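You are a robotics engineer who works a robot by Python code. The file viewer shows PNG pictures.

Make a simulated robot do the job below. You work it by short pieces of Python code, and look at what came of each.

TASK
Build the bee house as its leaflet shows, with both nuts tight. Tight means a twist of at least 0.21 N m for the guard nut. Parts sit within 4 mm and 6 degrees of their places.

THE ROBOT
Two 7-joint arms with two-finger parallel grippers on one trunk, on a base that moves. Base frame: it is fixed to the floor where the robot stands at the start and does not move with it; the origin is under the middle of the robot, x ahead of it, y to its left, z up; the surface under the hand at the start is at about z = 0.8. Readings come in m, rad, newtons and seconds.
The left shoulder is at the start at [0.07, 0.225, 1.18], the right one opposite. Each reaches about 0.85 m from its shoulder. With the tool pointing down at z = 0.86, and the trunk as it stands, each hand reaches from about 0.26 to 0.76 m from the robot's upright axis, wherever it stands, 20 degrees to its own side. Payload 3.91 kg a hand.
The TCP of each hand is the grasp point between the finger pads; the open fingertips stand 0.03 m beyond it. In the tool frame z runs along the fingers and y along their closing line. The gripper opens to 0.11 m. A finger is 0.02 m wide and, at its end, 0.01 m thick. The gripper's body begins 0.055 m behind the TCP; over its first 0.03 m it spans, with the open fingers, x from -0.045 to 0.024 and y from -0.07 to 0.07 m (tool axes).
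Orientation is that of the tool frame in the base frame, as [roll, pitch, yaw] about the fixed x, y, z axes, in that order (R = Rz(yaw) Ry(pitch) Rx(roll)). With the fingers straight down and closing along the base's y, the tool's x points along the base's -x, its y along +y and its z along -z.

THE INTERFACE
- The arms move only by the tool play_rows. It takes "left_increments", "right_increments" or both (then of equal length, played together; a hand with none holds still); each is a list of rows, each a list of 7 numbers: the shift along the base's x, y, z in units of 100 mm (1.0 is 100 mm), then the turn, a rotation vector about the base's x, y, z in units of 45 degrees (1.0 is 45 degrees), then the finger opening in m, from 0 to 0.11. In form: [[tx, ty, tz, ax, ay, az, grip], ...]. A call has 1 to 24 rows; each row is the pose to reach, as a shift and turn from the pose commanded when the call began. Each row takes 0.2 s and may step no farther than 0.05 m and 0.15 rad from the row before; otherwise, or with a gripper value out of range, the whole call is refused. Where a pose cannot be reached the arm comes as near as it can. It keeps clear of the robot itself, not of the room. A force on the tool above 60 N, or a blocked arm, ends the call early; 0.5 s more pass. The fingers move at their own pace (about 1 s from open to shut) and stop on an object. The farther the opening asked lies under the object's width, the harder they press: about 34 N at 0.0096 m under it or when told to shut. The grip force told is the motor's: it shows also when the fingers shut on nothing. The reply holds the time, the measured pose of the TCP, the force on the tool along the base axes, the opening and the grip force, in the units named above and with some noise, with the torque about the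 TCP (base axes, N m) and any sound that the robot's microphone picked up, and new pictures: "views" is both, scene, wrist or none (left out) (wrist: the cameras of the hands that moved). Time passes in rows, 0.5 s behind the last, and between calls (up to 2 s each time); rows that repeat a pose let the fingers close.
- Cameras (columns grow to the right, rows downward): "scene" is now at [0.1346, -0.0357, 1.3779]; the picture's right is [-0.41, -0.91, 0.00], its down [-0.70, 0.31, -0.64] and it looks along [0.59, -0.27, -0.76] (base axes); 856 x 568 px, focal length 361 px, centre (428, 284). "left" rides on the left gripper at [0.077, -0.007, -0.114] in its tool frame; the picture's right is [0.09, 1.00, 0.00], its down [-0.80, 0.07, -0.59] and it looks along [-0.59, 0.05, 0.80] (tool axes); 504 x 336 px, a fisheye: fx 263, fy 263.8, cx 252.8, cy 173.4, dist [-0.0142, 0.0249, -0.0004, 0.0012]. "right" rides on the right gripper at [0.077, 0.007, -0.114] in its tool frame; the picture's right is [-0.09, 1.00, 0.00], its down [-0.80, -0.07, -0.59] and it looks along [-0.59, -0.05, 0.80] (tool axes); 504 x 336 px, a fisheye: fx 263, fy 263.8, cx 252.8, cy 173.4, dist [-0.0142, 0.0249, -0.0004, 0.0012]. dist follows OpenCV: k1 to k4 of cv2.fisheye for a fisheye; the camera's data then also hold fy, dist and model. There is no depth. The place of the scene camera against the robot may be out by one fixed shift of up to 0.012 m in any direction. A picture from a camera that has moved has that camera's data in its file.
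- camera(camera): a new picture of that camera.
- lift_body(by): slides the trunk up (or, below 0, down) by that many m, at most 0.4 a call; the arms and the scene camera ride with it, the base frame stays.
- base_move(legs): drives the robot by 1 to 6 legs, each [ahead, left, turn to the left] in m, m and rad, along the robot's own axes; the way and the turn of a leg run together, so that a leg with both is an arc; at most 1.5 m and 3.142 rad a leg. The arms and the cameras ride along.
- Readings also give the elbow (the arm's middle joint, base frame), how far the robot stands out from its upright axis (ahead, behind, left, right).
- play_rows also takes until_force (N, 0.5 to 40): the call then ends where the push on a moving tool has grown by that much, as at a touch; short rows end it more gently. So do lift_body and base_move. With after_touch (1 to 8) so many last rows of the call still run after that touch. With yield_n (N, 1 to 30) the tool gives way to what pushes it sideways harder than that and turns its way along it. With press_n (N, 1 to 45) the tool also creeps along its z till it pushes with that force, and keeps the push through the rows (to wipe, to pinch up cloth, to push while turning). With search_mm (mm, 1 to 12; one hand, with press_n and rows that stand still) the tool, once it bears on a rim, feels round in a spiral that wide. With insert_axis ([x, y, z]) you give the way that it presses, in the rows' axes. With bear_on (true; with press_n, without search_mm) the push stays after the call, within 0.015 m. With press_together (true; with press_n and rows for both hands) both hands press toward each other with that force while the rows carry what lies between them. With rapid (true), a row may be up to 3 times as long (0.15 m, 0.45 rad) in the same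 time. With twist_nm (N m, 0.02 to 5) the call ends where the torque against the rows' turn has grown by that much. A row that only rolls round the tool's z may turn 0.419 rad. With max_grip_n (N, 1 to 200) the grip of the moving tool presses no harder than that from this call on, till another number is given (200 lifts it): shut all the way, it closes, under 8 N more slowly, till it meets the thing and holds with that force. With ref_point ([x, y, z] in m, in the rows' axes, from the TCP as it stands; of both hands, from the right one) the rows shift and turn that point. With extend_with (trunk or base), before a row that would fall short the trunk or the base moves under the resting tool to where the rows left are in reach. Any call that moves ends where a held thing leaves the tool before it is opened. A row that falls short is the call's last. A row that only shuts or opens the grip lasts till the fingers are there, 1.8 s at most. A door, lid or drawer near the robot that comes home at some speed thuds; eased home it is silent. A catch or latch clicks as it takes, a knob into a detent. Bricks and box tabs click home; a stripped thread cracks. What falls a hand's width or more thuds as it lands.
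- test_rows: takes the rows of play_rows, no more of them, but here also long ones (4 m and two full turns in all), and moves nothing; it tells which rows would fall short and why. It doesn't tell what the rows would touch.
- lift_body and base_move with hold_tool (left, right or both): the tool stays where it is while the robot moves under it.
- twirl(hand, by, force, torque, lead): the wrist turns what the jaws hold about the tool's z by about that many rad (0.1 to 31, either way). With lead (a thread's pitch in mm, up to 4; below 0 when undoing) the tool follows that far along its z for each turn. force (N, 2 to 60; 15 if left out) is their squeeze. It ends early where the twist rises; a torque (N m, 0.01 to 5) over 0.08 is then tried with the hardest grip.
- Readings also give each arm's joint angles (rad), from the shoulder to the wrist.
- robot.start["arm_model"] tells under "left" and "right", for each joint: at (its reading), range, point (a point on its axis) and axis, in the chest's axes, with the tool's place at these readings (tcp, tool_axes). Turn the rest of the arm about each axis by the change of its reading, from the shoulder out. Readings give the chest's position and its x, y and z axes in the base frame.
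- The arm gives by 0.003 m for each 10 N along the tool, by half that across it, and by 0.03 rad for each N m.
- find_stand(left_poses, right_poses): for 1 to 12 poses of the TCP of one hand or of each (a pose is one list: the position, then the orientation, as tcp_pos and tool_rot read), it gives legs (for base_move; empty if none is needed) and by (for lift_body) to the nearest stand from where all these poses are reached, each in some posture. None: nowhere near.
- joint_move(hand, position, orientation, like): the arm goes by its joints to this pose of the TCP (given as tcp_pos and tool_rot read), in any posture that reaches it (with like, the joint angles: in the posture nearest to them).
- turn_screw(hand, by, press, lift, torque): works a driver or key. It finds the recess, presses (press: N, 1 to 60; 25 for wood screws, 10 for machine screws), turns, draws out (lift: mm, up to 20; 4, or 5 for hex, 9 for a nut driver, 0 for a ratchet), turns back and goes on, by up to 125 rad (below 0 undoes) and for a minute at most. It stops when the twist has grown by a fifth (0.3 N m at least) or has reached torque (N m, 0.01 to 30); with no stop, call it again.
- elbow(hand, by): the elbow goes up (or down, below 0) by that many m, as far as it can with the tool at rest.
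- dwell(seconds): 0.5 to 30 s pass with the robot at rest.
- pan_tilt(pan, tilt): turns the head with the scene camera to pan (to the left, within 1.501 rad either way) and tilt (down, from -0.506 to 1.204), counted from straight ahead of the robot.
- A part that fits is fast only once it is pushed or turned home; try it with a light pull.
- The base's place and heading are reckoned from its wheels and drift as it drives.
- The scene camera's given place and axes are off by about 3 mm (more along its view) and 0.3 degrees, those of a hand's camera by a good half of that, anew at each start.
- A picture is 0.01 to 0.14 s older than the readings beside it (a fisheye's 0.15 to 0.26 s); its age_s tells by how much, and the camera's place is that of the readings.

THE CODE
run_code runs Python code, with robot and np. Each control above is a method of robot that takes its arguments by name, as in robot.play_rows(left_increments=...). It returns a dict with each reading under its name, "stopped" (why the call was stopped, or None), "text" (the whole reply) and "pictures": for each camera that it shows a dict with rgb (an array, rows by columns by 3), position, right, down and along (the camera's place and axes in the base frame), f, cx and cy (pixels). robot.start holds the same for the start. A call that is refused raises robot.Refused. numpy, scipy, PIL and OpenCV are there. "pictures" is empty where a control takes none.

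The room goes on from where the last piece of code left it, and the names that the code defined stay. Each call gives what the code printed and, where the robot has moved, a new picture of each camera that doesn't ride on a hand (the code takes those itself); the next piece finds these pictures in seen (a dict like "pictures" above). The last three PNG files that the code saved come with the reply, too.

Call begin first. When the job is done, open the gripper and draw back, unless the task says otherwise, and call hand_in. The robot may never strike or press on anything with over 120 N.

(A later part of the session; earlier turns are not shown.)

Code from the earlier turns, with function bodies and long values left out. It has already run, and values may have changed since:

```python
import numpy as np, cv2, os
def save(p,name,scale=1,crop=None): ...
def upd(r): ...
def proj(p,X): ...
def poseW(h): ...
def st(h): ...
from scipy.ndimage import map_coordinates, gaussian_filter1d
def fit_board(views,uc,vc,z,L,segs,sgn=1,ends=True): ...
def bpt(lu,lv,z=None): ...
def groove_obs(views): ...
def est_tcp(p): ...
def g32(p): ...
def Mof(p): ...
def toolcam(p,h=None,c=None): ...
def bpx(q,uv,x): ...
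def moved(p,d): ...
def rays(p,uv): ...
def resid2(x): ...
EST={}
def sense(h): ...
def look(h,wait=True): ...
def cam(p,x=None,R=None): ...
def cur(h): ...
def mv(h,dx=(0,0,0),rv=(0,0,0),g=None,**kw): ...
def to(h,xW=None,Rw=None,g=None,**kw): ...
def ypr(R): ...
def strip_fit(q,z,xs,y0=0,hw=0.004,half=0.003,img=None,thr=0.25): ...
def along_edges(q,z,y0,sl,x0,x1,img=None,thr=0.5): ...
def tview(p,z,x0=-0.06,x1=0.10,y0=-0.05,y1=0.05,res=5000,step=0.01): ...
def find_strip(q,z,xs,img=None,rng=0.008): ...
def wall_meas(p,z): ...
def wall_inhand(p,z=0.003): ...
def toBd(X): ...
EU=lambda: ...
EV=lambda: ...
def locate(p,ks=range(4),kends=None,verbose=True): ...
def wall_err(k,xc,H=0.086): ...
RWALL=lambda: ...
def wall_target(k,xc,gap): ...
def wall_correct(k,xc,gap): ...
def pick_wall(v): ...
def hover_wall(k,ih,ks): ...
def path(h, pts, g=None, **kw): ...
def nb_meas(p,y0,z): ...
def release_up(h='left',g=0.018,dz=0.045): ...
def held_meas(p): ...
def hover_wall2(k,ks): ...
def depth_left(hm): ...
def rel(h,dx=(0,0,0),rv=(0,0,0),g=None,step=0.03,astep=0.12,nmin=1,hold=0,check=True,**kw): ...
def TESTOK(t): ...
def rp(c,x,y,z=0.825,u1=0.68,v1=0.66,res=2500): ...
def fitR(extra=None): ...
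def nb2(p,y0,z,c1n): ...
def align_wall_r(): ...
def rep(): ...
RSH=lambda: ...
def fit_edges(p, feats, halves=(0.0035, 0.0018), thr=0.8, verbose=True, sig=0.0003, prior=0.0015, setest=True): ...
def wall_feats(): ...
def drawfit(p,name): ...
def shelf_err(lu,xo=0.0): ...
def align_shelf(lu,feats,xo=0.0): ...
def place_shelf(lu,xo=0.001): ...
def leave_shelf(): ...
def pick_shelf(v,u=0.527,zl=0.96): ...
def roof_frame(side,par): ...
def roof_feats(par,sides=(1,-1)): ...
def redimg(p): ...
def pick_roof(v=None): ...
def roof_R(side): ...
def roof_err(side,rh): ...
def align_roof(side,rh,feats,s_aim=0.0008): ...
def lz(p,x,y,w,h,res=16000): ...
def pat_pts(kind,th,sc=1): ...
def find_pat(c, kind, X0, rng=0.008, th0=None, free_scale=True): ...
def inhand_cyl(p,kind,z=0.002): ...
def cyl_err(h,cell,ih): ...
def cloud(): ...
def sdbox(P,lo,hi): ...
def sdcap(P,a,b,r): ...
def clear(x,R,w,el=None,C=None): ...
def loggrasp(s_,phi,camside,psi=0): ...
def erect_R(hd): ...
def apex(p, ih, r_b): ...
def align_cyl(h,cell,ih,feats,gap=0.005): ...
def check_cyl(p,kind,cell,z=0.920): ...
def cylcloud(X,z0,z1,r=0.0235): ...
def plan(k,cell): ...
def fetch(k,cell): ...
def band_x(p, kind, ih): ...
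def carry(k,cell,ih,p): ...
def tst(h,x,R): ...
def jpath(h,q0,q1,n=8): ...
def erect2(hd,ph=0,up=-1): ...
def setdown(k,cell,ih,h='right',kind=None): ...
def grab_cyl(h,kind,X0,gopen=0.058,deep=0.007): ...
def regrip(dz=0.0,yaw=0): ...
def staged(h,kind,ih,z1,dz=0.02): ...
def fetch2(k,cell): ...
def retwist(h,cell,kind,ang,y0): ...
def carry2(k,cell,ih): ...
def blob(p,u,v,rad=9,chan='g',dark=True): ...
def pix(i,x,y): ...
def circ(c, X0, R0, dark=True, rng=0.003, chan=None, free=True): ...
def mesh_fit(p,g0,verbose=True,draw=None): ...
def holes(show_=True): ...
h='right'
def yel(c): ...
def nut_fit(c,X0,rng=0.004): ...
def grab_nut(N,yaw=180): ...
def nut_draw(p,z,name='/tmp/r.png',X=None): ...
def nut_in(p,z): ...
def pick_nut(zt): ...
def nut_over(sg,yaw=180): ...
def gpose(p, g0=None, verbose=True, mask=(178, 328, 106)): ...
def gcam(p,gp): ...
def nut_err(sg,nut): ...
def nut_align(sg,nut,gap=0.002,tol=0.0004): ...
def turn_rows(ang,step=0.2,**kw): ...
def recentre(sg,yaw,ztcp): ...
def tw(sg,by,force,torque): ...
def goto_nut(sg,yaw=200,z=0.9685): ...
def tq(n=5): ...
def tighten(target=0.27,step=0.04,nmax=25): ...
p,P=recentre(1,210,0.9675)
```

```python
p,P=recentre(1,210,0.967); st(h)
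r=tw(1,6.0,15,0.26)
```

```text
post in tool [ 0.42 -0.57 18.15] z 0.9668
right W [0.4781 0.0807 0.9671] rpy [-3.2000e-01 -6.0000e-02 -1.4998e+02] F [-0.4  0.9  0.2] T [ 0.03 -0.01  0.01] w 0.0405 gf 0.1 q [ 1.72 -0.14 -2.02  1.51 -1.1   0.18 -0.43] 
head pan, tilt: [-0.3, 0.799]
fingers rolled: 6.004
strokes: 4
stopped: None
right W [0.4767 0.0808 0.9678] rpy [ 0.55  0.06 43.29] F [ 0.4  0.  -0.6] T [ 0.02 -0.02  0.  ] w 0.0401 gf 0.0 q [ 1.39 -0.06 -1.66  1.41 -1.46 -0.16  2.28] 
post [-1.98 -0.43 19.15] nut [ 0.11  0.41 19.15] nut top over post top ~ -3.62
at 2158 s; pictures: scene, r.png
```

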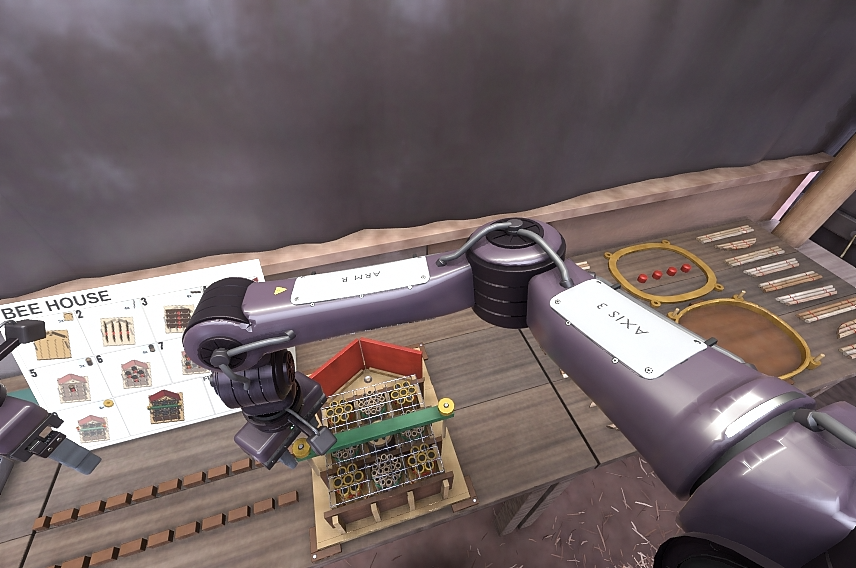

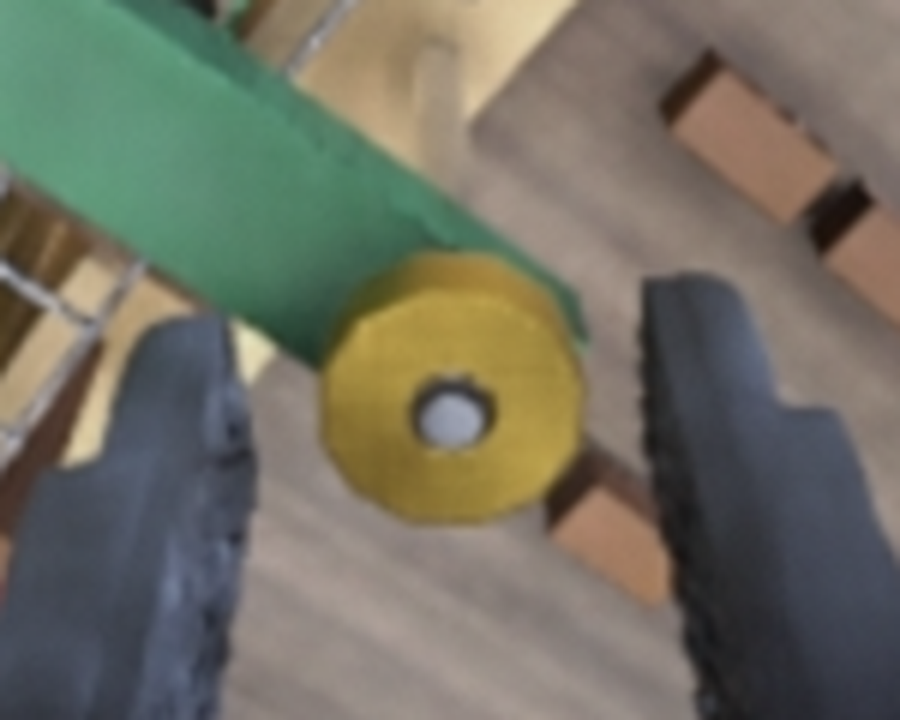

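```python
def nut_state(p,z):
    q=toolcam(p); a=np.asarray(p['rgb']).astype(float)
    qb=dict(q); qb['rgb']=np.repeat(a[...,2:3],3,2); Xq,rq,sq=circ(qb,np.array([0,0,z]),0.0031,dark=False,rng=0.004)
    n=nut_in(p,z); g=np.clip((a[...,0]-a[...,2])*2,0,255); rs=np.arange(0.011,0.017,0.00005); an=np.radians(np.arange(105,256,2.0)); rr=[]
    for a_ in an:
        uv=proj(q,n+rs[:,None]*np.array([np.cos(a_),np.sin(a_),0])); rr.append(rs[gaussian_filter1d(map_coordinates(g,[uv[:,1],uv[:,0]],order=3),6,order=1).argmin()])
    A=np.stack([np.ones_like(an),np.cos(an),np.sin(an),np.cos(2*an),np.cos(12*an),np.sin(12*an)],1); co=np.linalg.lstsq(A,np.array(rr),rcond=None)[0]
    ph=np.arctan2(co[5],co[4])/12; d=p['Re'].apply([np.cos(ph),np.sin(ph),0]); angW=np.degrees(np.arctan2(d[1],d[0]))%30
    print('post',np.round(Xq[:2]*1000,2),'nut',np.round(n[:2]*1000,2),'protrusion',round((n[0]-Xq[0])/(0.077/(0.114+z))*1000,2),'corner angle W',round(angW,1),'amp',round(np.hypot(co[4],co[5])*1000,2))
nut_state(look(h),0.018)
p,P=recentre(1,210,0.9675); nut_state(p,0.018)
t_,T0=tighten(0.2,0.05,5); p=look(h); nut_state(p,0.018)
```

```text
post [-0.72  0.5 ] nut [0.88 0.46] protrusion 2.75 corner angle W 20.5 amp 0.14
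post in tool [ 1.38 -1.12 19.84] z 0.9678
post in tool [-0.12 -0.74 19.97] z 0.9683
post [ 0.6  -1.19] nut [ 2.28 -1.29] protrusion 2.89 corner angle W 20.4 amp 0.07
free [ 0.018 -0.008  0.003] gripped [ 0.032  0.016 -0.01 ] [-1.3  2.3  0. ] 0.0252
0.05 yaw -151.9 Tz -0.043 (first -0.06 ) Txy [ 0.03 -0.04] F [0.5 2.7 0. ] 0.0251 ["right joints allow a turn about the tool's z of: [3.491, -1.396]", 'stopped in row 2 (right hand): the torque grew by the amount asked; the commanded pose is now the measured one']
0.1 yaw -152.8 Tz -0.038 (first 0.01 ) Txy [ 0.03 -0.02] F [1.1 1.7 0.1] 0.0251 ["right joints allow a turn about the tool's z of: [3.491, -1.396]", 'stopped in row 2 (right hand): the torque grew by the amount asked; the commanded pose is now the measured one']
0.15 yaw -153.4 Tz -0.031 (first -0.01 ) Txy [ 0.03 -0.02] F [1.4 1.5 0. ] 0.0251 ["right joints allow a turn about the tool's z of: [3.491, -1.396]", 'stopped in row 2 (right hand): the torque grew by the amount asked; the commanded pose is now the measured one']
0.2 yaw -153.5 Tz -0.033 (first -0.03 ) Txy [ 0.04 -0.05] F [1.  1.3 0. ] 0.0251 ["right joints allow a turn about the tool's z of: [3.491, -1.396]", 'stopped in row 2 (right hand): the torque grew by the amount asked; the commanded pose is now the measured one']
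0.25 yaw -154.0 Tz -0.013 (first -0.02 ) Txy [-0.02 -0.01] F [-0.1 -1.3 -0.1] 0.0251 ["right joints allow a turn about the tool's z of: [3.491, -1.396]", 'stopped in row 2 (right hand): the torque grew by the amount asked; the commanded pose is now the measured one']
post [ 1.77 -0.4 ] nut [ 3.38 -0.33] protrusion 2.77 corner angle W 0.2 amp 0.2
at 2187 s; pictures: scene
```

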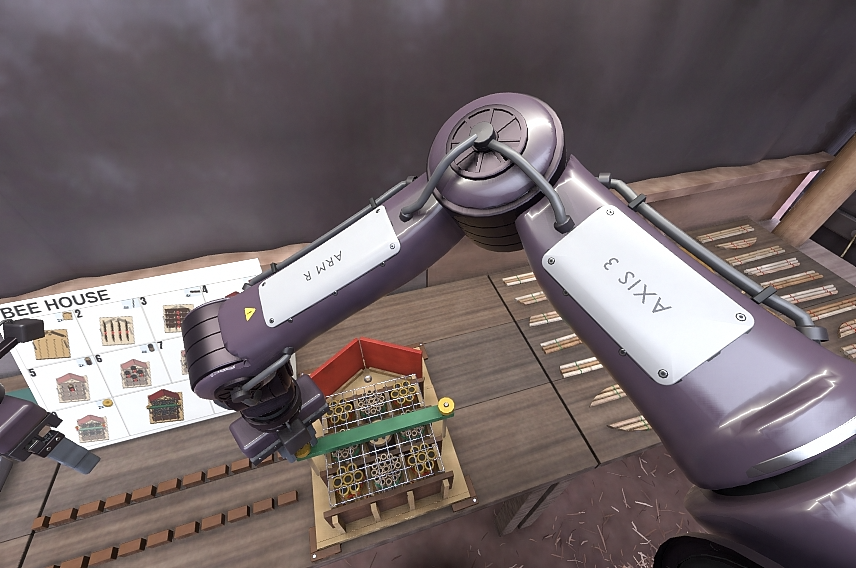

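```python
save(p,'/tmp/a.png',6,crop=(180,70,330,190))
def windup(target,step=0.006,nmax=14,T0=0.0):
    for i in range(nmax):
        r=path(h,[(0,0,0,-step)]); t1=r[h+'_ft_torque'][2]; T,F=tq(4)
        x=[l for l in r['text'].split('\n') if not any(l.startswith(k) for k in ['t:','left_','right','trunk','robot x','stands','chest','head'])]
        print(i,'yaw',round(ypr(poseW(h)[1])[2],2),'Tz',round(T[2]-T0,3),'(first',t1,') Txy',np.round(T[:2],2),'F',np.round(F,1),r[h+'_grip_width'],x)
        if T[2]-T0>=target: break
    return T[2]-T0
t_=windup(0.24,0.006,12)
p=look(h); save(p,'/tmp/b.png',6,crop=(180,70,330,190))
```

```text
0 yaw -153.87 Tz -0.002 (first -0.02 ) Txy [-0.04  0.  ] F [-0.  -1.8  0.2] 0.0251 []
1 yaw -153.99 Tz 0.252 (first 0.29 ) Txy [ 0.02 -0.06] F [1.9 0.6 0.1] 0.0251 []
at 2193 s; pictures: scene, a.png, b.png
```

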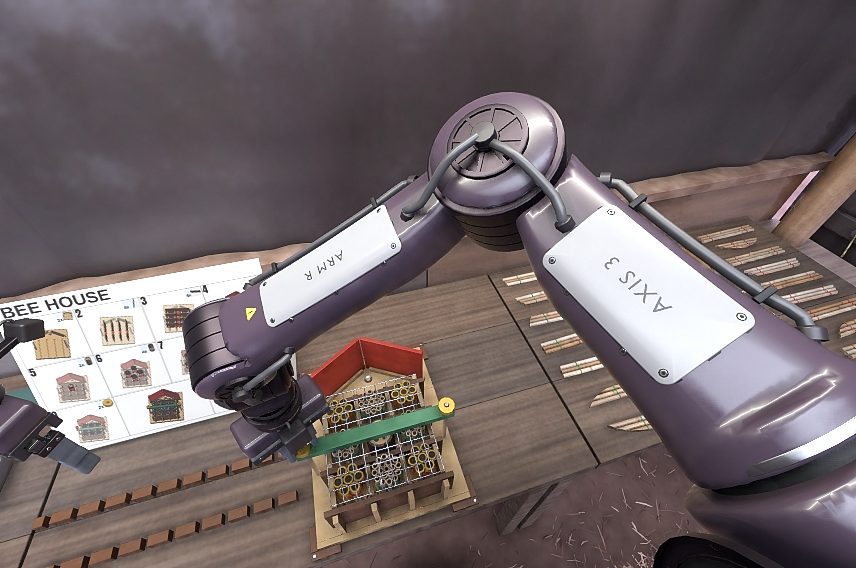

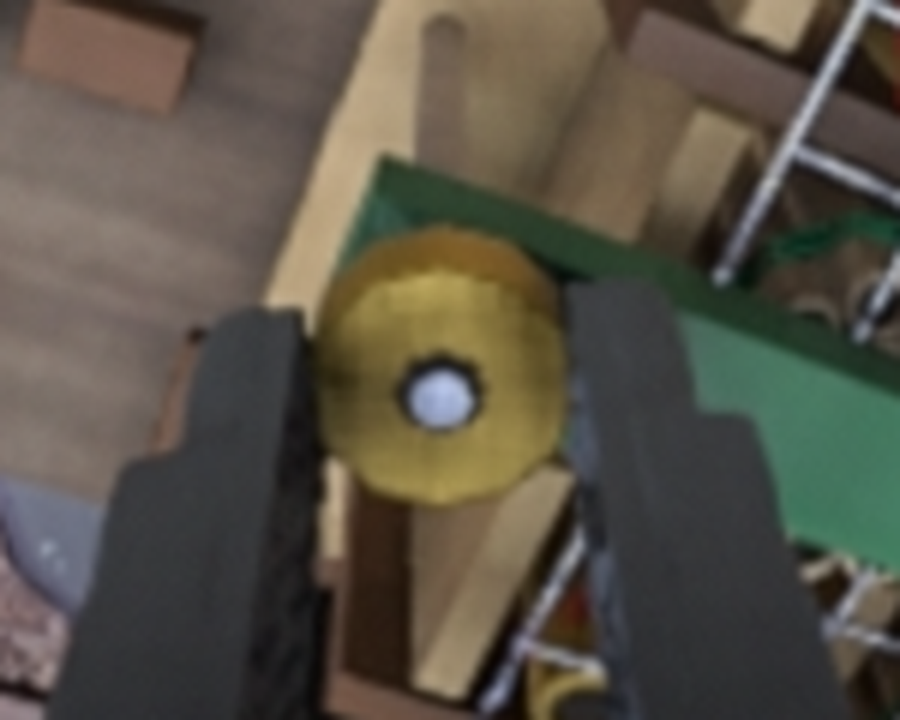

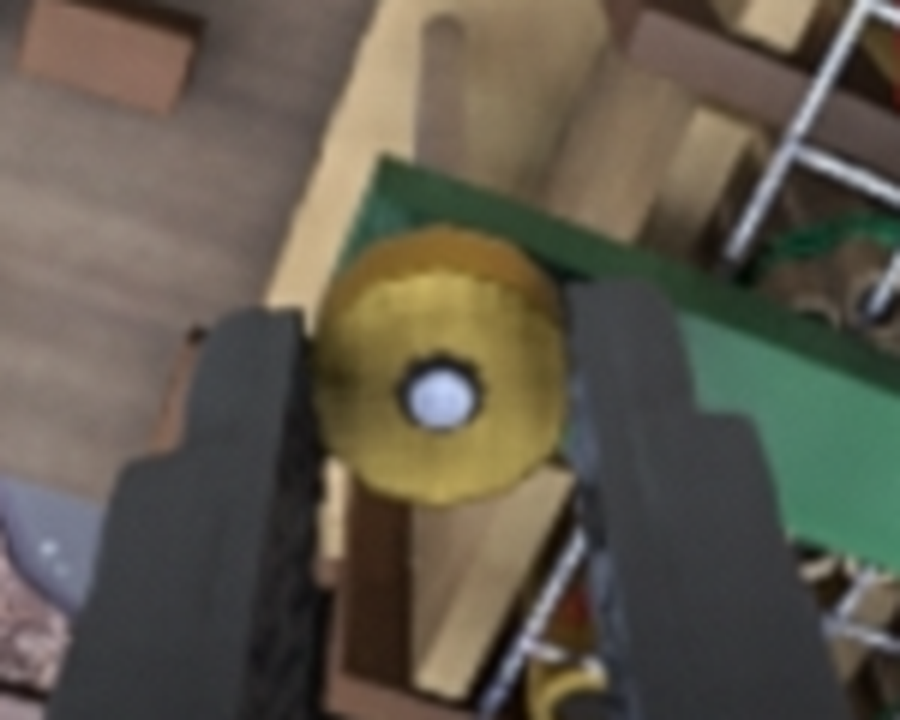

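```python
T,F=tq(8); print('held',np.round(T,3),np.round(F,1))
t_=windup(0.28,0.0015,3)
T,F=tq(8); print('held',np.round(T,3),np.round(F,1))
r=mv(h,g=0.04,hold=5); EST[h]=None; T,F=tq(6); print('free',np.round(T,3),np.round(F,1))
p=look(h); nut_state(p,0.018); save(p,'/tmp/a.png',6,crop=(180,70,330,190))
```

```text
held [ 0.019 -0.049  0.26 ] [ 2.  1. -0.]
0 yaw -153.99 Tz 0.242 (first 0.26 ) Txy [ 0.02 -0.04] F [1.8 1.  0.1] 0.0251 []
1 yaw -153.99 Tz 0.255 (first 0.27 ) Txy [ 0.01 -0.04] F [ 0.2 -1.4 -0.1] 0.0251 []
2 yaw -153.99 Tz 0.252 (first 0.22 ) Txy [ 0.   -0.04] F [-0.  -1.7 -0.3] 0.0251 []
held [-0.005 -0.025  0.248] [-0.  -1.8 -0.1]
free [ 0.012  0.007 -0.003] [ 0.2 -0.  -0. ]
post [1.85 0.08] nut [ 3.55 -0.05] protrusion 2.92 corner angle W 20.7 amp 0.15
at 2213 s; pictures: scene, a.png
```

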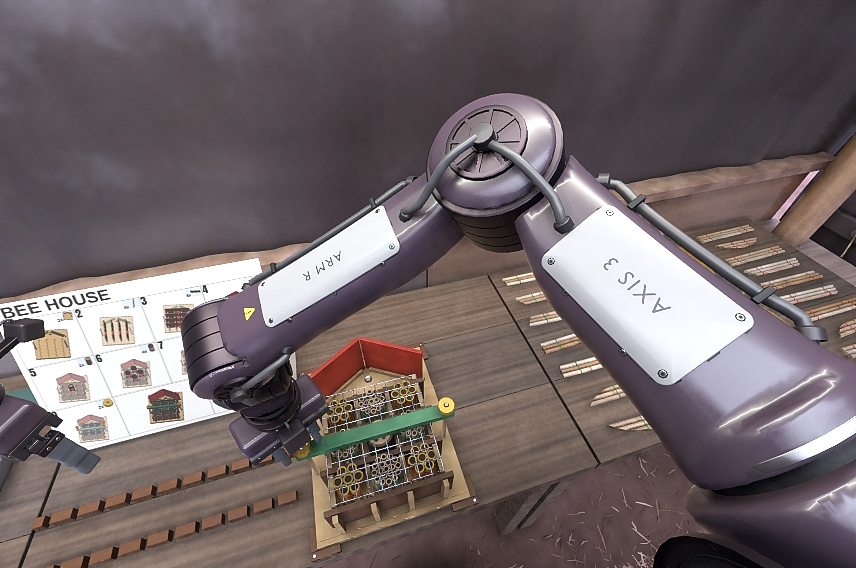

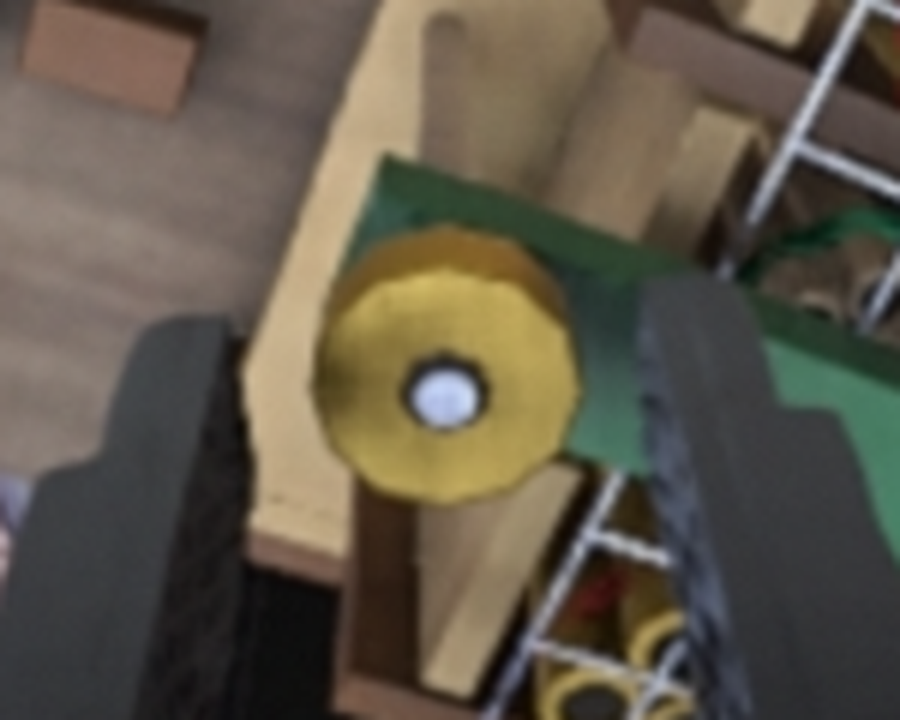

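```python
p,P=goto_nut(-1,250,0.9665); nut_state(p,0.017); st(h)
T0,F0=tq(5); r=mv(h,g=0.0,hold=7); T,F=tq(3); print(np.round(T0,3),np.round(T,3),np.round(F,1),r[h+'_grip_width'])
for i in range(6):
    r=turn_rows(0.5,0.05,twist_nm=0.17); t1=r[h+'_ft_torque']; T,F=tq(2); print(r['stopped'],'yaw',round(ypr(poseW(h)[1])[2],1),t1,np.round(T,3),np.round(F,1),r[h+'_grip_width'])
    if r['stopped']: break
r=mv(h,g=0.04,hold=5); EST[h]=None; p=look(h); nut_state(p,0.017); save(p,'/tmp/a.png',6,crop=(180,70,330,190))
```

```text
post in tool [-0.83  0.53 40.72] z 0.9899
post in tool [-1.14 -0.3  40.39] z 0.9899
post in tool [ 0.39 -1.1  40.66] z 0.9901
post in tool [ 4.000e-02 -2.600e-01  4.079e+01] z 0.9903
post in tool [ 0.46  0.97 16.98] z 0.9665
post in tool [ 1.02 -0.9  16.52] z 0.9663
post in tool [-0.38 -1.3  16.48] z 0.9657
post in tool [-0.39 -1.23 16.55] z 0.9653
post [-0.15 -1.94] nut [ 1.43 -1.89] protrusion 2.69 corner angle W 22.9 amp 0.12
right W [ 0.4758 -0.155   0.9662] rpy [ 3.0000e-02 -2.3000e-01 -1.0981e+02] F [ 0.1  0.3 -0.6] T [-0.03  0.01  0.04] w 0.04 gf 0.1 q [ 1.88  0.55 -2.26  2.02 -0.99  0.02 -1.4 ] 
[ 0.022 -0.002 -0.006] [-0.017  0.027  0.07 ] [-1.6  1.2  0.2] 0.0255
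stopped in row 2 (right hand): the torque grew by the amount asked; the commanded pose is now the measured one yaw -111.2 [0.0, 0.05, 0.02] [-0.01   0.02   0.055] [-1.8  1.8  1.2] 0.0253
post [ 0.98 -0.69] nut [ 2.47 -0.54] protrusion 2.53 corner angle W 18.1 amp 0.14
at 2239 s; pictures: scene, a.png
```

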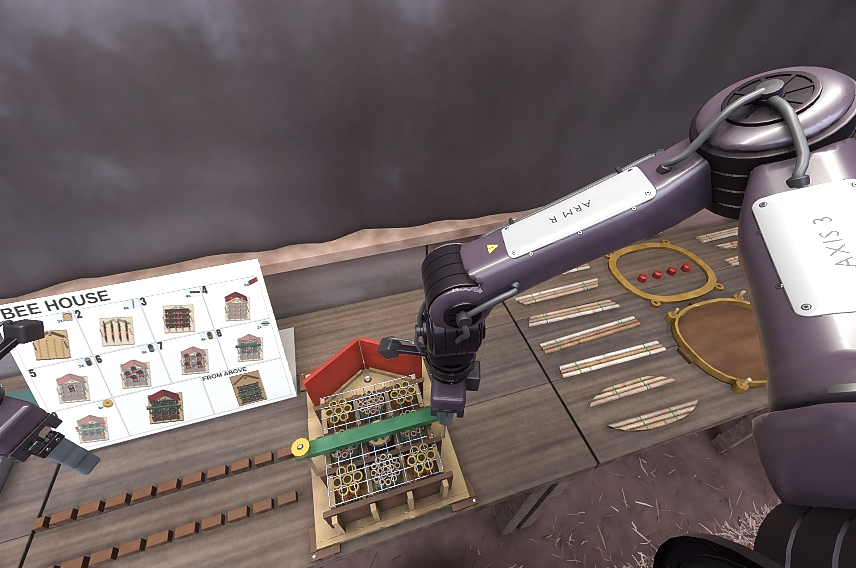

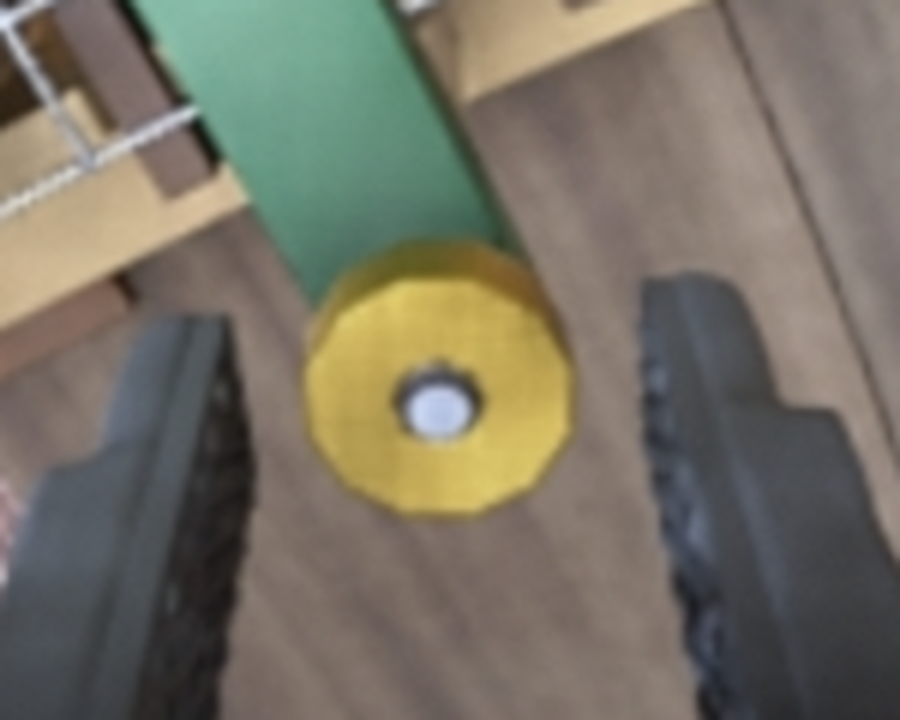

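```python
p,P=recentre(-1,240,0.967)
for i in range(2): nut_state(look(h),0.0185)
T0,F0=tq(5); r=mv(h,g=0.0,hold=7); T,F=tq(3); print(np.round(T0,3),np.round(T,3),np.round(F,1),r[h+'_grip_width'])
t_=windup(0.25,0.006,16,T0[2])
T,F=tq(8); print('held',np.round(T-T0,3),np.round(F,1))
```

```text
post in tool [ 0.02  0.24 16.96] z 0.9669
post in tool [ 0.4  -0.37 16.89] z 0.9666
post [-0.09 -1.23] nut [ 1.21 -1.16] protrusion 2.23 corner angle W 19.0 amp 0.12
post [-0.09 -1.19] nut [ 1.26 -1.15] protrusion 2.32 corner angle W 19.1 amp 0.12
[-0.01   0.006  0.016] [0.037 0.01  0.02 ] [-0.6  2.8  1.2] 0.0264
0 yaw -120.18 Tz -0.003 (first 0.03 ) Txy [0.03 0.  ] F [-0.6  2.7  1.3] 0.0264 []
1 yaw -120.53 Tz 0.094 (first 0.25 ) Txy [-0.02 -0.02] F [-2.5  1.2  1.6] 0.0264 []
2 yaw -120.87 Tz 0.074 (first 0.25 ) Txy [-0.13 -0.  ] F [-2.5  1.6  1.5] 0.0264 []
3 yaw -121.27 Tz 0.074 (first 0.19 ) Txy [-0.05 -0.02] F [-2.7  1.2  1.5] 0.0263 []
4 yaw -121.27 Tz 0.066 (first 0.09 ) Txy [-0.02 -0.01] F [-2.4  1.3  1.6] 0.0263 []
5 yaw -121.9 Tz 0.102 (first 0.19 ) Txy [-0.01  0.01] F [-2.3  1.1  1.6] 0.0263 []
6 yaw -122.25 Tz 0.074 (first 0.23 ) Txy [-0.01 -0.01] F [-1.3  2.6  1.2] 0.0263 []
7 yaw -122.59 Tz 0.089 (first 0.23 ) Txy [-0.05 -0.03] F [-2.6  1.3  1.7] 0.0263 []
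8 yaw -122.76 Tz 0.092 (first 0.26 ) Txy [-0.13 -0.  ] F [-2.4  1.6  1.6] 0.0263 []
9 yaw -123.16 Tz 0.079 (first 0.18 ) Txy [-0.02 -0.02] F [-2.4  1.3  1.9] 0.0263 []
10 yaw -123.62 Tz 0.087 (first 0.26 ) Txy [-0.01 -0.01] F [-1.4  2.8  1.5] 0.0263 []
11 yaw -123.85 Tz 0.072 (first 0.25 ) Txy [ 0.02 -0.01] F [-1.2  2.9  1.3] 0.0263 []
12 yaw -124.25 Tz 0.086 (first 0.25 ) Txy [-0.   -0.03] F [-1.3  2.5  1.7] 0.0263 []
13 yaw -124.48 Tz 0.074 (first 0.24 ) Txy [-0.03 -0.02] F [-0.9  2.8 -0.2] 0.0263 []
14 yaw -125.05 Tz 0.096 (first 0.3 ) Txy [-0.03  0.  ] F [-2.2  1.5  0. ] 0.0263 []
15 yaw -125.05 Tz 0.069 (first 0.1 ) Txy [-0.05  0.01] F [-2.7  1.4  1.4] 0.0263 []
held [-0.038  0.024  0.088] [-2.7  1.4  1.2]
at 2292 s; pictures: scene
```

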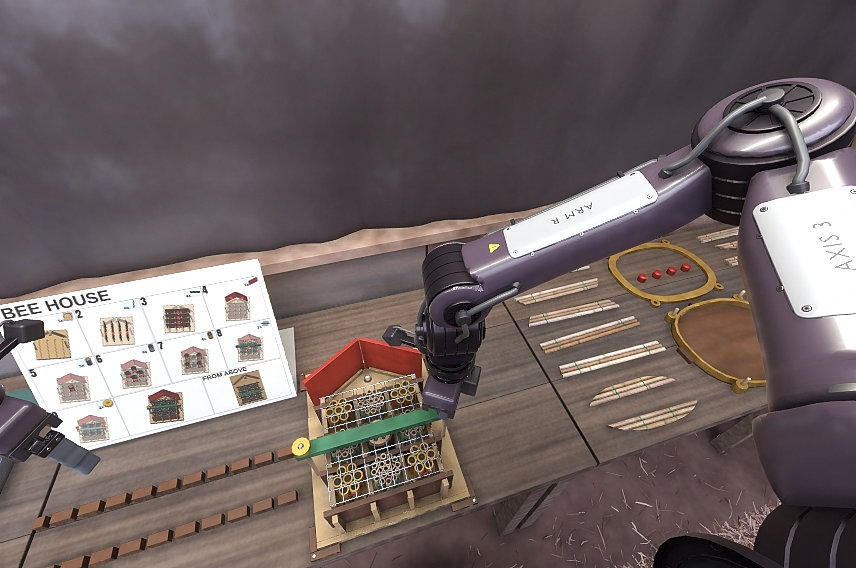

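```python
def windup2(target,step,nmax,T0=0.0,n=3):
    for i in range(nmax):
        r=path(h,[(0,0,0,-step*(k+1)/n) for k in range(n)]); t1=r[h+'_ft_torque'][2]; upd(robot.dwell(seconds=1.0)); T,F=tq(3)
        x=[l for l in r['text'].split('\n') if not any(l.startswith(k) for k in ['t:','left_','right','trunk','robot x','stands','chest','head'])]
        print(i,'yaw',round(ypr(poseW(h)[1])[2],2),'Tz',round(T[2]-T0,3),'(first',t1,') Txy',np.round(T[:2],2),'F',np.round(F,1),r[h+'_grip_width'],x)
        if T[2]-T0>=target: break
    return T[2]-T0
t_=windup2(0.24,0.03,10,T0[2])
p=look(h); save(p,'/tmp/a.png',6,crop=(180,70,330,190)); nut_state(p,0.0185)
```

```text
0 yaw -127.06 Tz 0.057 (first 0.29 ) Txy [-0.01  0.03] F [-2.7  1.4  1.3] 0.0263 []
1 yaw -128.66 Tz 0.071 (first 0.22 ) Txy [-0.01 -0.01] F [ 0.3 -0.9  1.8] 0.0263 []
2 yaw -130.67 Tz 0.094 (first 0.28 ) Txy [ 0.02 -0.04] F [ 0.2 -1.3  1.6] 0.0263 []
3 yaw -132.39 Tz 0.067 (first 0.29 ) Txy [ 0.03 -0.01] F [ 0.1 -0.8 -0. ] 0.0263 []
4 yaw -134.05 Tz 0.081 (first 0.2 ) Txy [ 0.02 -0.04] F [2.3 1.6 1.4] 0.0263 []
5 yaw -135.6 Tz 0.084 (first 0.34 ) Txy [ 0.   -0.07] F [0.3 3.  1.5] 0.0263 []
6 yaw -137.49 Tz 0.087 (first 0.3 ) Txy [ 0.02 -0.06] F [2.1 1.5 1.4] 0.0263 []
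7 yaw -138.69 Tz 0.084 (first 0.25 ) Txy [-0.01 -0.05] F [2.4 1.6 1.3] 0.0263 []
8 yaw -140.58 Tz 0.094 (first 0.27 ) Txy [-0.01 -0.06] F [0.1 3.1 1.4] 0.0263 []
9 yaw -142.36 Tz 0.081 (first 0.29 ) Txy [-0.03 -0.05] F [0.3 3.2 1.6] 0.0263 []
post [ 0.1  -0.61] nut [ 1.42 -0.44] protrusion 2.28 corner angle W 25.6 amp 0.11
at 2325 s; pictures: scene, a.png
```

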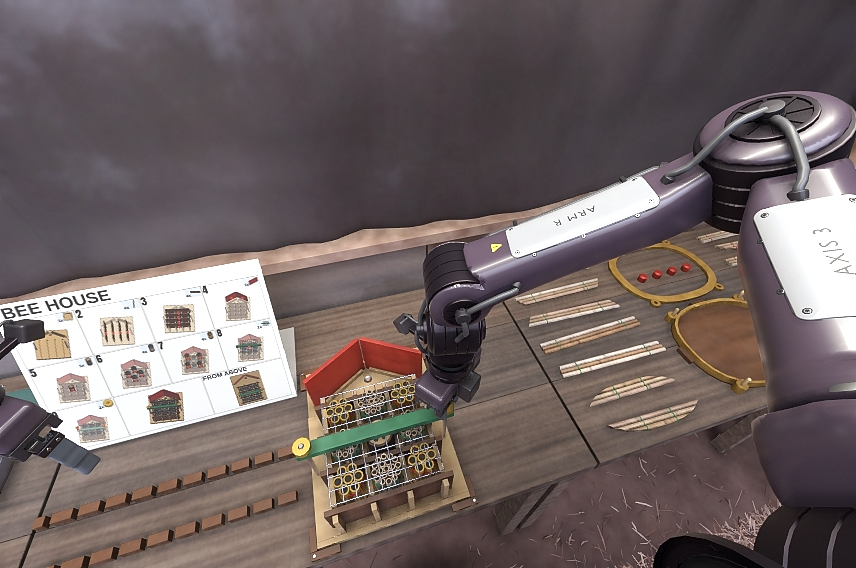

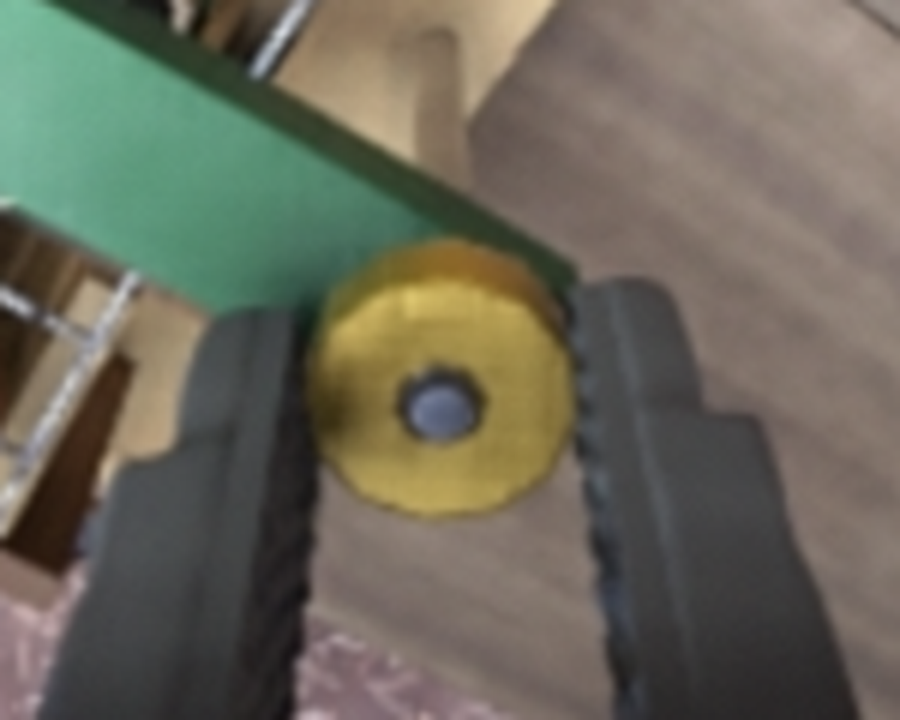

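```python
r=mv(h,g=0.04,hold=5); EST[h]=None; p=look(h); nut_state(p,0.0185)
p,P=recentre(-1,240,0.967); nut_state(p,0.0185)
r=tw(-1,2.0,15,0.26); nut_state(look(h),0.0185)
```

```text
post [-0.11 -1.59] nut [ 1.22 -1.68] protrusion 2.29 corner angle W 27.2 amp 0.13
post in tool [ 0.6   0.61 17.7 ] z 0.9669
post in tool [ 0.73 -0.79 17.73] z 0.9668
post in tool [-0.64 -0.03 17.99] z 0.9672
post in tool [-0.59 -0.05 17.79] z 0.9674
post [-0.6  -0.89] nut [ 0.79 -0.96] protrusion 2.4 corner angle W 27.0 amp 0.13
head pan, tilt: [-0.3, 0.799]
fingers rolled: 2.007
strokes: 2
stopped: None
right W [ 0.4765 -0.1557  0.9691] rpy [3.0000e-02 0.0000e+00 1.2523e+02] F [ 0.8  0.6 -0.9] T [ 0.01 -0.05  0.04] w 0.0415 gf 0.1 q [ 1.35  0.72 -1.62  1.96 -1.45 -0.23  0.62] 
post [-0.28 -0.37 17.85] nut [ 0.32  0.53 17.85] nut top over post top ~ -1.04
post [-0.85 -0.19] nut [-0.1   0.31] protrusion 1.3 corner angle W 27.2 amp 0.18
at 2343 s; pictures: scene, r.png
```

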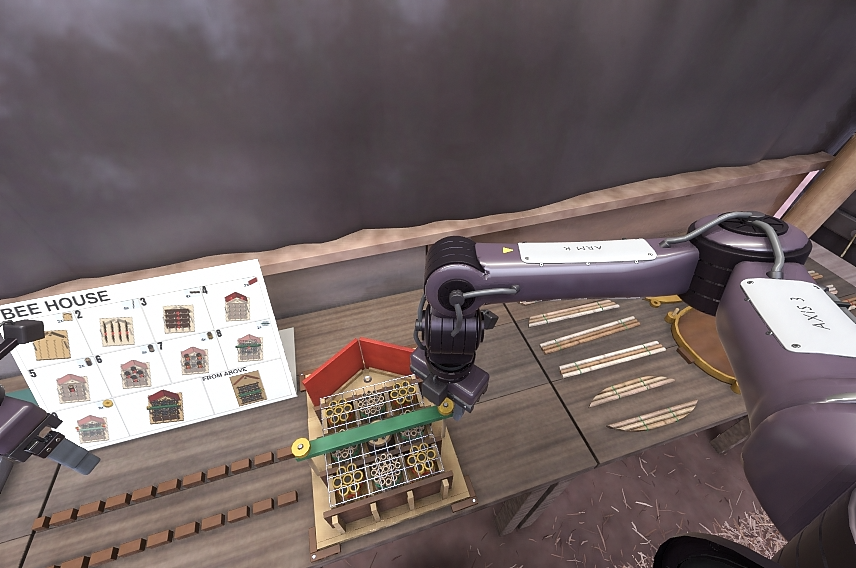

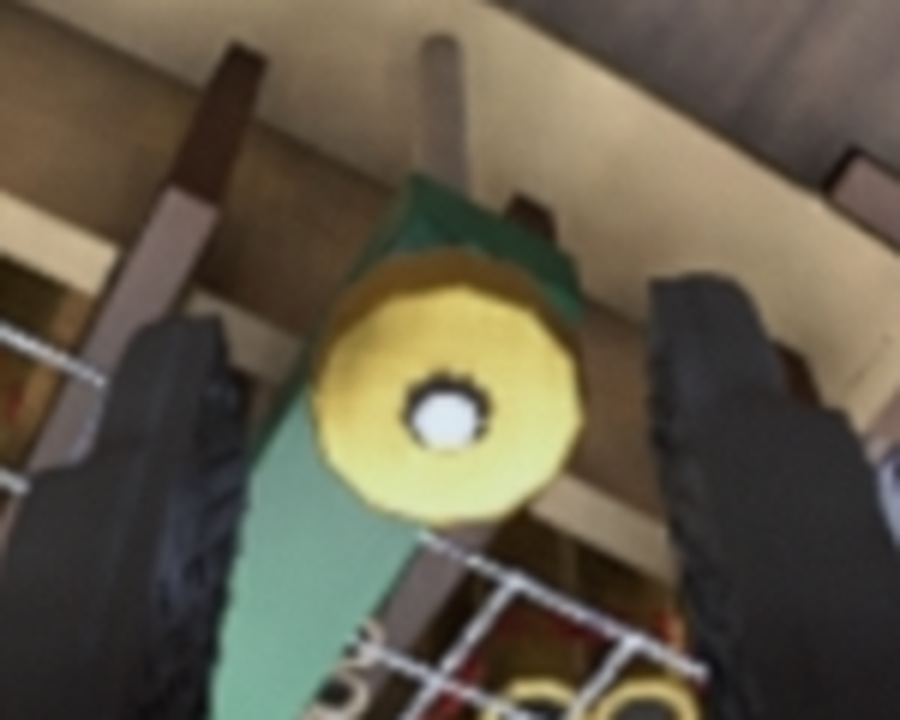

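```python
p,P=recentre(-1,240,0.967); nut_state(p,0.0185)
T0,F0=tq(4); r=mv(h,g=0.0,hold=7); T,F=tq(2); print(np.round(T0,3),np.round(T,3),np.round(F,1),r[h+'_grip_width'])
def stroke(ang,lim,step=0.035):
    r=turn_rows(ang,step,twist_nm=lim); seq=[r[h+'_ft_torque'][2]]
    for i in range(6): r2=upd(robot.dwell(seconds=0.5)); seq.append(r2[h+'_ft_torque'][2])
    x=[l for l in r['text'].split('\n') if not any(l.startswith(k) for k in ['t:','left_','right','trunk','robot x','stands','chest','head'])]
    print('yaw',round(ypr(poseW(h)[1])[2],1),seq,r2[h+'_mean force'],r[h+'_grip_width'],x); nut_state(look(h,False),0.0185); return r
for i in range(4):
    r=stroke(0.35,0.33 if i==0 else 0.26)
    if r['stopped']: break
```

```text
post in tool [ 0.3   0.13 16.83] z 0.9663
post in tool [-0.28 -0.36 16.89] z 0.9662
post [-0.79 -1.47] nut [ 0.62 -1.2 ] protrusion 2.42 corner angle W 25.0 amp 0.12
[ 0.008 -0.002  0.   ] [ 0.045  0.05  -0.01 ] [-2.1  1.9 -0.1] 0.0268
yaw -133.9 [-0.09, -0.08, -0.07, -0.05, -0.05, -0.02, -0.04] [0.72, -0.54, 1.38] 0.0251 ['stopped in row 9 (right hand): the torque grew by the amount asked; the commanded pose is now the measured one']
post [-1.59 -0.66] nut [-0.32 -0.37] protrusion 2.19 corner angle W 22.7 amp 0.14
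at 2358 s; pictures: scene
```

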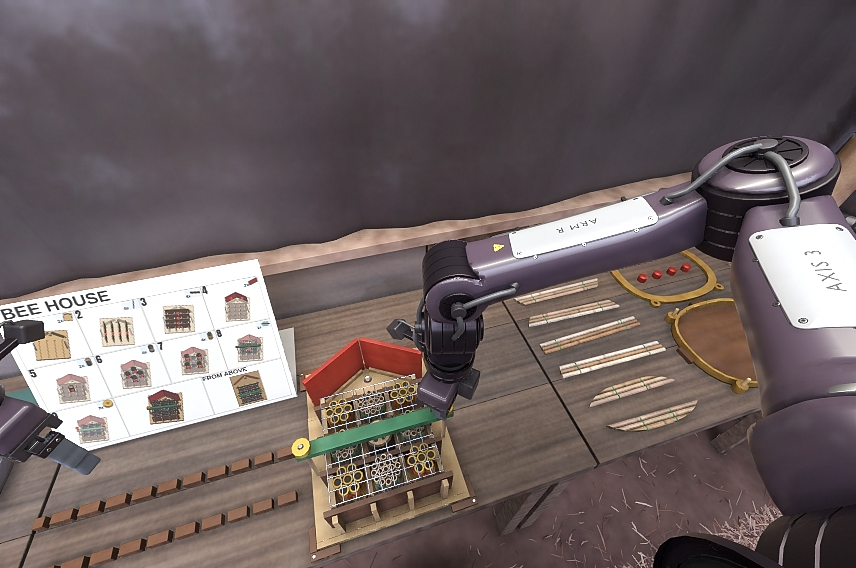

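```python
t_=windup(0.25,0.006,14,0.0)
T,F=tq(10); print('held',np.round(T,3),np.round(F,1))
p=look(h); nut_state(p,0.0185)
```

```text
0 yaw -133.88 Tz -0.04 (first -0.04 ) Txy [ 0.02 -0.01] F [ 0.4 -0.8  1.6] 0.0251 []
1 yaw -134.22 Tz 0.12 (first 0.25 ) Txy [ 0.01 -0.05] F [-0.3  2.7  0.2] 0.0251 []
2 yaw -134.51 Tz 0.112 (first 0.19 ) Txy [-0.01 -0.06] F [-0.1  3.   0.1] 0.0251 []
3 yaw -135.14 Tz 0.135 (first 0.26 ) Txy [ 0.02 -0.04] F [0.9 0.  0.1] 0.0251 []
4 yaw -135.37 Tz 0.113 (first 0.22 ) Txy [ 0.   -0.02] F [-0.6  2.7  0.1] 0.0251 []
5 yaw -135.88 Tz 0.115 (first 0.24 ) Txy [ 0.02 -0.02] F [-2.4  1.2  1.4] 0.0251 []
6 yaw -136.11 Tz 0.105 (first 0.23 ) Txy [ 0.03 -0.03] F [-2.5  1.2 -0. ] 0.0251 []
7 yaw -136.51 Tz 0.13 (first 0.18 ) Txy [ 0.   -0.03] F [-0.2 -0.6 -0. ] 0.0251 []
8 yaw -136.86 Tz 0.12 (first 0.24 ) Txy [-0.   -0.04] F [ 0.3 -1.1  1.7] 0.0251 []
9 yaw -137.2 Tz 0.115 (first 0.19 ) Txy [ 0.03 -0.04] F [-2.4  0.4  1.4] 0.0251 []
10 yaw -137.6 Tz 0.132 (first 0.25 ) Txy [ 0.03 -0.05] F [-2.7  0.4  1.6] 0.0251 []
11 yaw -137.83 Tz 0.11 (first 0.19 ) Txy [-0.12  0.02] F [ 0.1 -0.5  1.5] 0.0251 []
12 yaw -138.17 Tz 0.112 (first 0.24 ) Txy [-0.   -0.03] F [ 0.1 -0.9  0.1] 0.0251 []
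13 yaw -138.46 Tz 0.128 (first 0.24 ) Txy [ 0.   -0.03] F [ 0. -1.  0.] 0.0251 []
held [ 0.006 -0.037  0.093] [-0.  -0.9 -0. ]
post [-2.08 -0.57] nut [-0.28 -0.42] protrusion 3.09 corner angle W 16.6 amp 0.14
at 2398 s; pictures: scene
```

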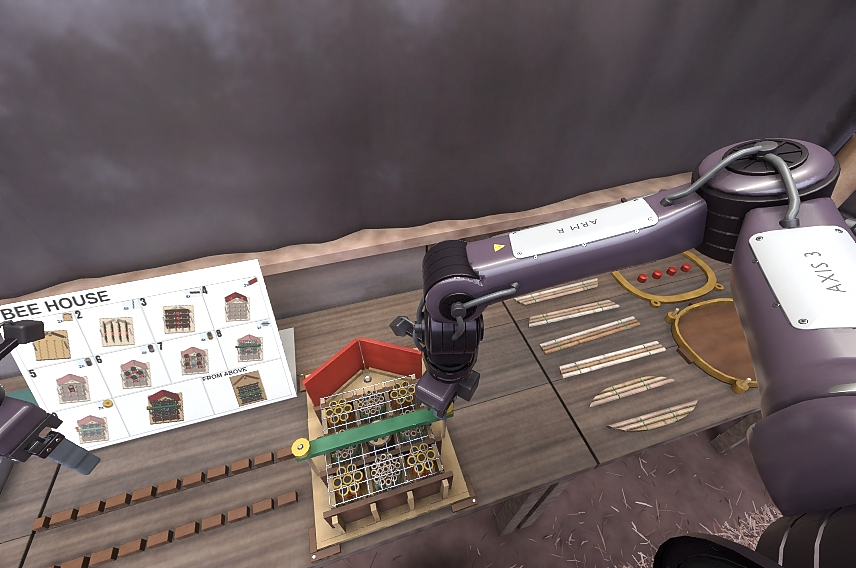

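```python
t_=windup2(0.245,0.04,14,0.0,n=4)
p=look(h); nut_state(p,0.0185); st(h)
```

```text
0 yaw -140.7 Tz 0.1 (first 0.34 ) Txy [ 0.01 -0.02] F [-2.6  0.9 -0. ] 0.0251 []
1 yaw -142.93 Tz 0.117 (first 0.38 ) Txy [ 0.01 -0.01] F [-2.9  0.5  1.2] 0.0251 []
2 yaw -145.45 Tz 0.14 (first 0.36 ) Txy [0.04 0.  ] F [-3.2  0.7  1. ] 0.0251 []
3 yaw -147.63 Tz 0.113 (first 0.26 ) Txy [ 0.02 -0.03] F [ 0.1 -1.   0.1] 0.0251 []
4 yaw -149.86 Tz 0.12 (first 0.3 ) Txy [ 0.02 -0.04] F [ 2.   1.6 -0.2] 0.0251 []
5 yaw -152.1 Tz 0.123 (first 0.35 ) Txy [ 0.01 -0.05] F [ 0.2 -0.9  0.1] 0.0251 []
6 yaw -154.5 Tz 0.117 (first 0.37 ) Txy [ 0.08 -0.08] F [-0.  -1.3  1.6] 0.0251 []
7 yaw -156.85 Tz 0.113 (first 0.39 ) Txy [ 0.02 -0.02] F [ 0.2 -0.8 -0.2] 0.0251 []
8 yaw -158.97 Tz 0.137 (first 0.34 ) Txy [-0.   -0.05] F [2.  1.5 1.5] 0.0251 []
9 yaw -161.21 Tz 0.14 (first 0.36 ) Txy [0.12 0.  ] F [-2.7  0.6 -0.1] 0.0251 []
10 yaw -163.5 Tz 0.113 (first 0.3 ) Txy [0.1  0.01] F [-3.3  0.8  0.8] 0.0251 []
11 yaw -165.91 Tz 0.15 (first 0.44 ) Txy [ 0.04 -0.03] F [ 0.1 -0.8 -0.1] 0.0251 []
12 yaw -168.31 Tz 0.17 (first 0.46 ) Txy [-0.1   0.02] F [ 0.2 -1.2  1.5] 0.0252 []
13 yaw -170.43 Tz 0.117 (first 0.44 ) Txy [ 0.08 -0.03] F [ 0.2 -1.2  1.4] 0.0252 []
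post [-1.97 -0.55] nut [-0.42 -0.4 ] protrusion 2.65 corner angle W 15.3 amp 0.39
right W [ 0.477  -0.1552  0.9666] rpy [  -0.26    0.   -170.43] F [ 1.  -0.9  2. ] T [-0.02  0.    0.11] w 0.0252 gf 34.1 q [ 1.6   0.68 -1.92  1.99 -1.25 -0.11 -0.45]
at 2447 s; pictures: scene
```

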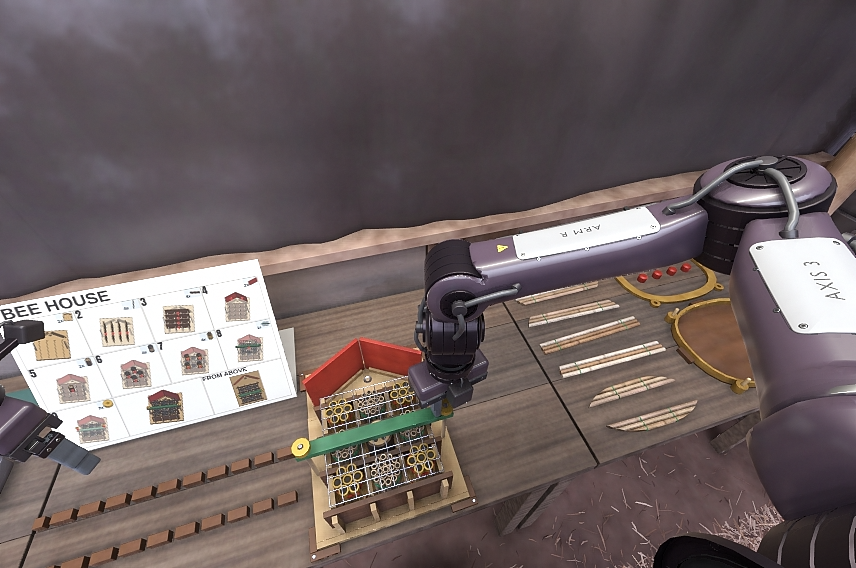

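```python
r=mv(h,g=0.036,hold=5); EST[h]=None; T0,F0=tq(4); nut_state(look(h),0.0185)
r=mv(h,g=0.0,hold=7); T,F=tq(4); print(np.round(T0,3),np.round(T,3),np.round(F,1),r[h+'_grip_width'])
t_=windup(0.22,0.004,6,0.0)
T,F=tq(10); print('held',np.round(T,3),np.round(F,1))
```

```text
post [-2.17 -0.22] nut [-0.69  0.  ] protrusion 2.54 corner angle W 18.3 amp 0.09
[ 0.012 -0.002 -0.012] [-0.022  0.048  0.122] [-0.1  0.6  0.1] 0.025
0 yaw -170.78 Tz 0.143 (first 0.11 ) Txy [-0.04  0.04] F [-0.3  0.7 -0. ] 0.025 []
1 yaw -171.06 Tz 0.158 (first 0.24 ) Txy [0.05 0.01] F [ 0.4 -1.1  1.8] 0.025 []
2 yaw -171.0 Tz 0.065 (first 0.07 ) Txy [ 0.11 -0.08] F [ 0.2 -1.2  1.7] 0.025 []
3 yaw -171.41 Tz 0.17 (first 0.27 ) Txy [-0.08 -0.01] F [ 0.2 -1.4  1.7] 0.025 []
4 yaw -171.69 Tz 0.128 (first 0.31 ) Txy [ 0.06 -0.05] F [ 0.3 -1.1  1.8] 0.025 []
5 yaw -171.98 Tz 0.148 (first 0.24 ) Txy [0.03 0.02] F [-2.3  0.6  1.5] 0.025 []
held [ 0.111 -0.002  0.12 ] [-2.8  0.4  1.5]
at 2475 s; pictures: scene
```

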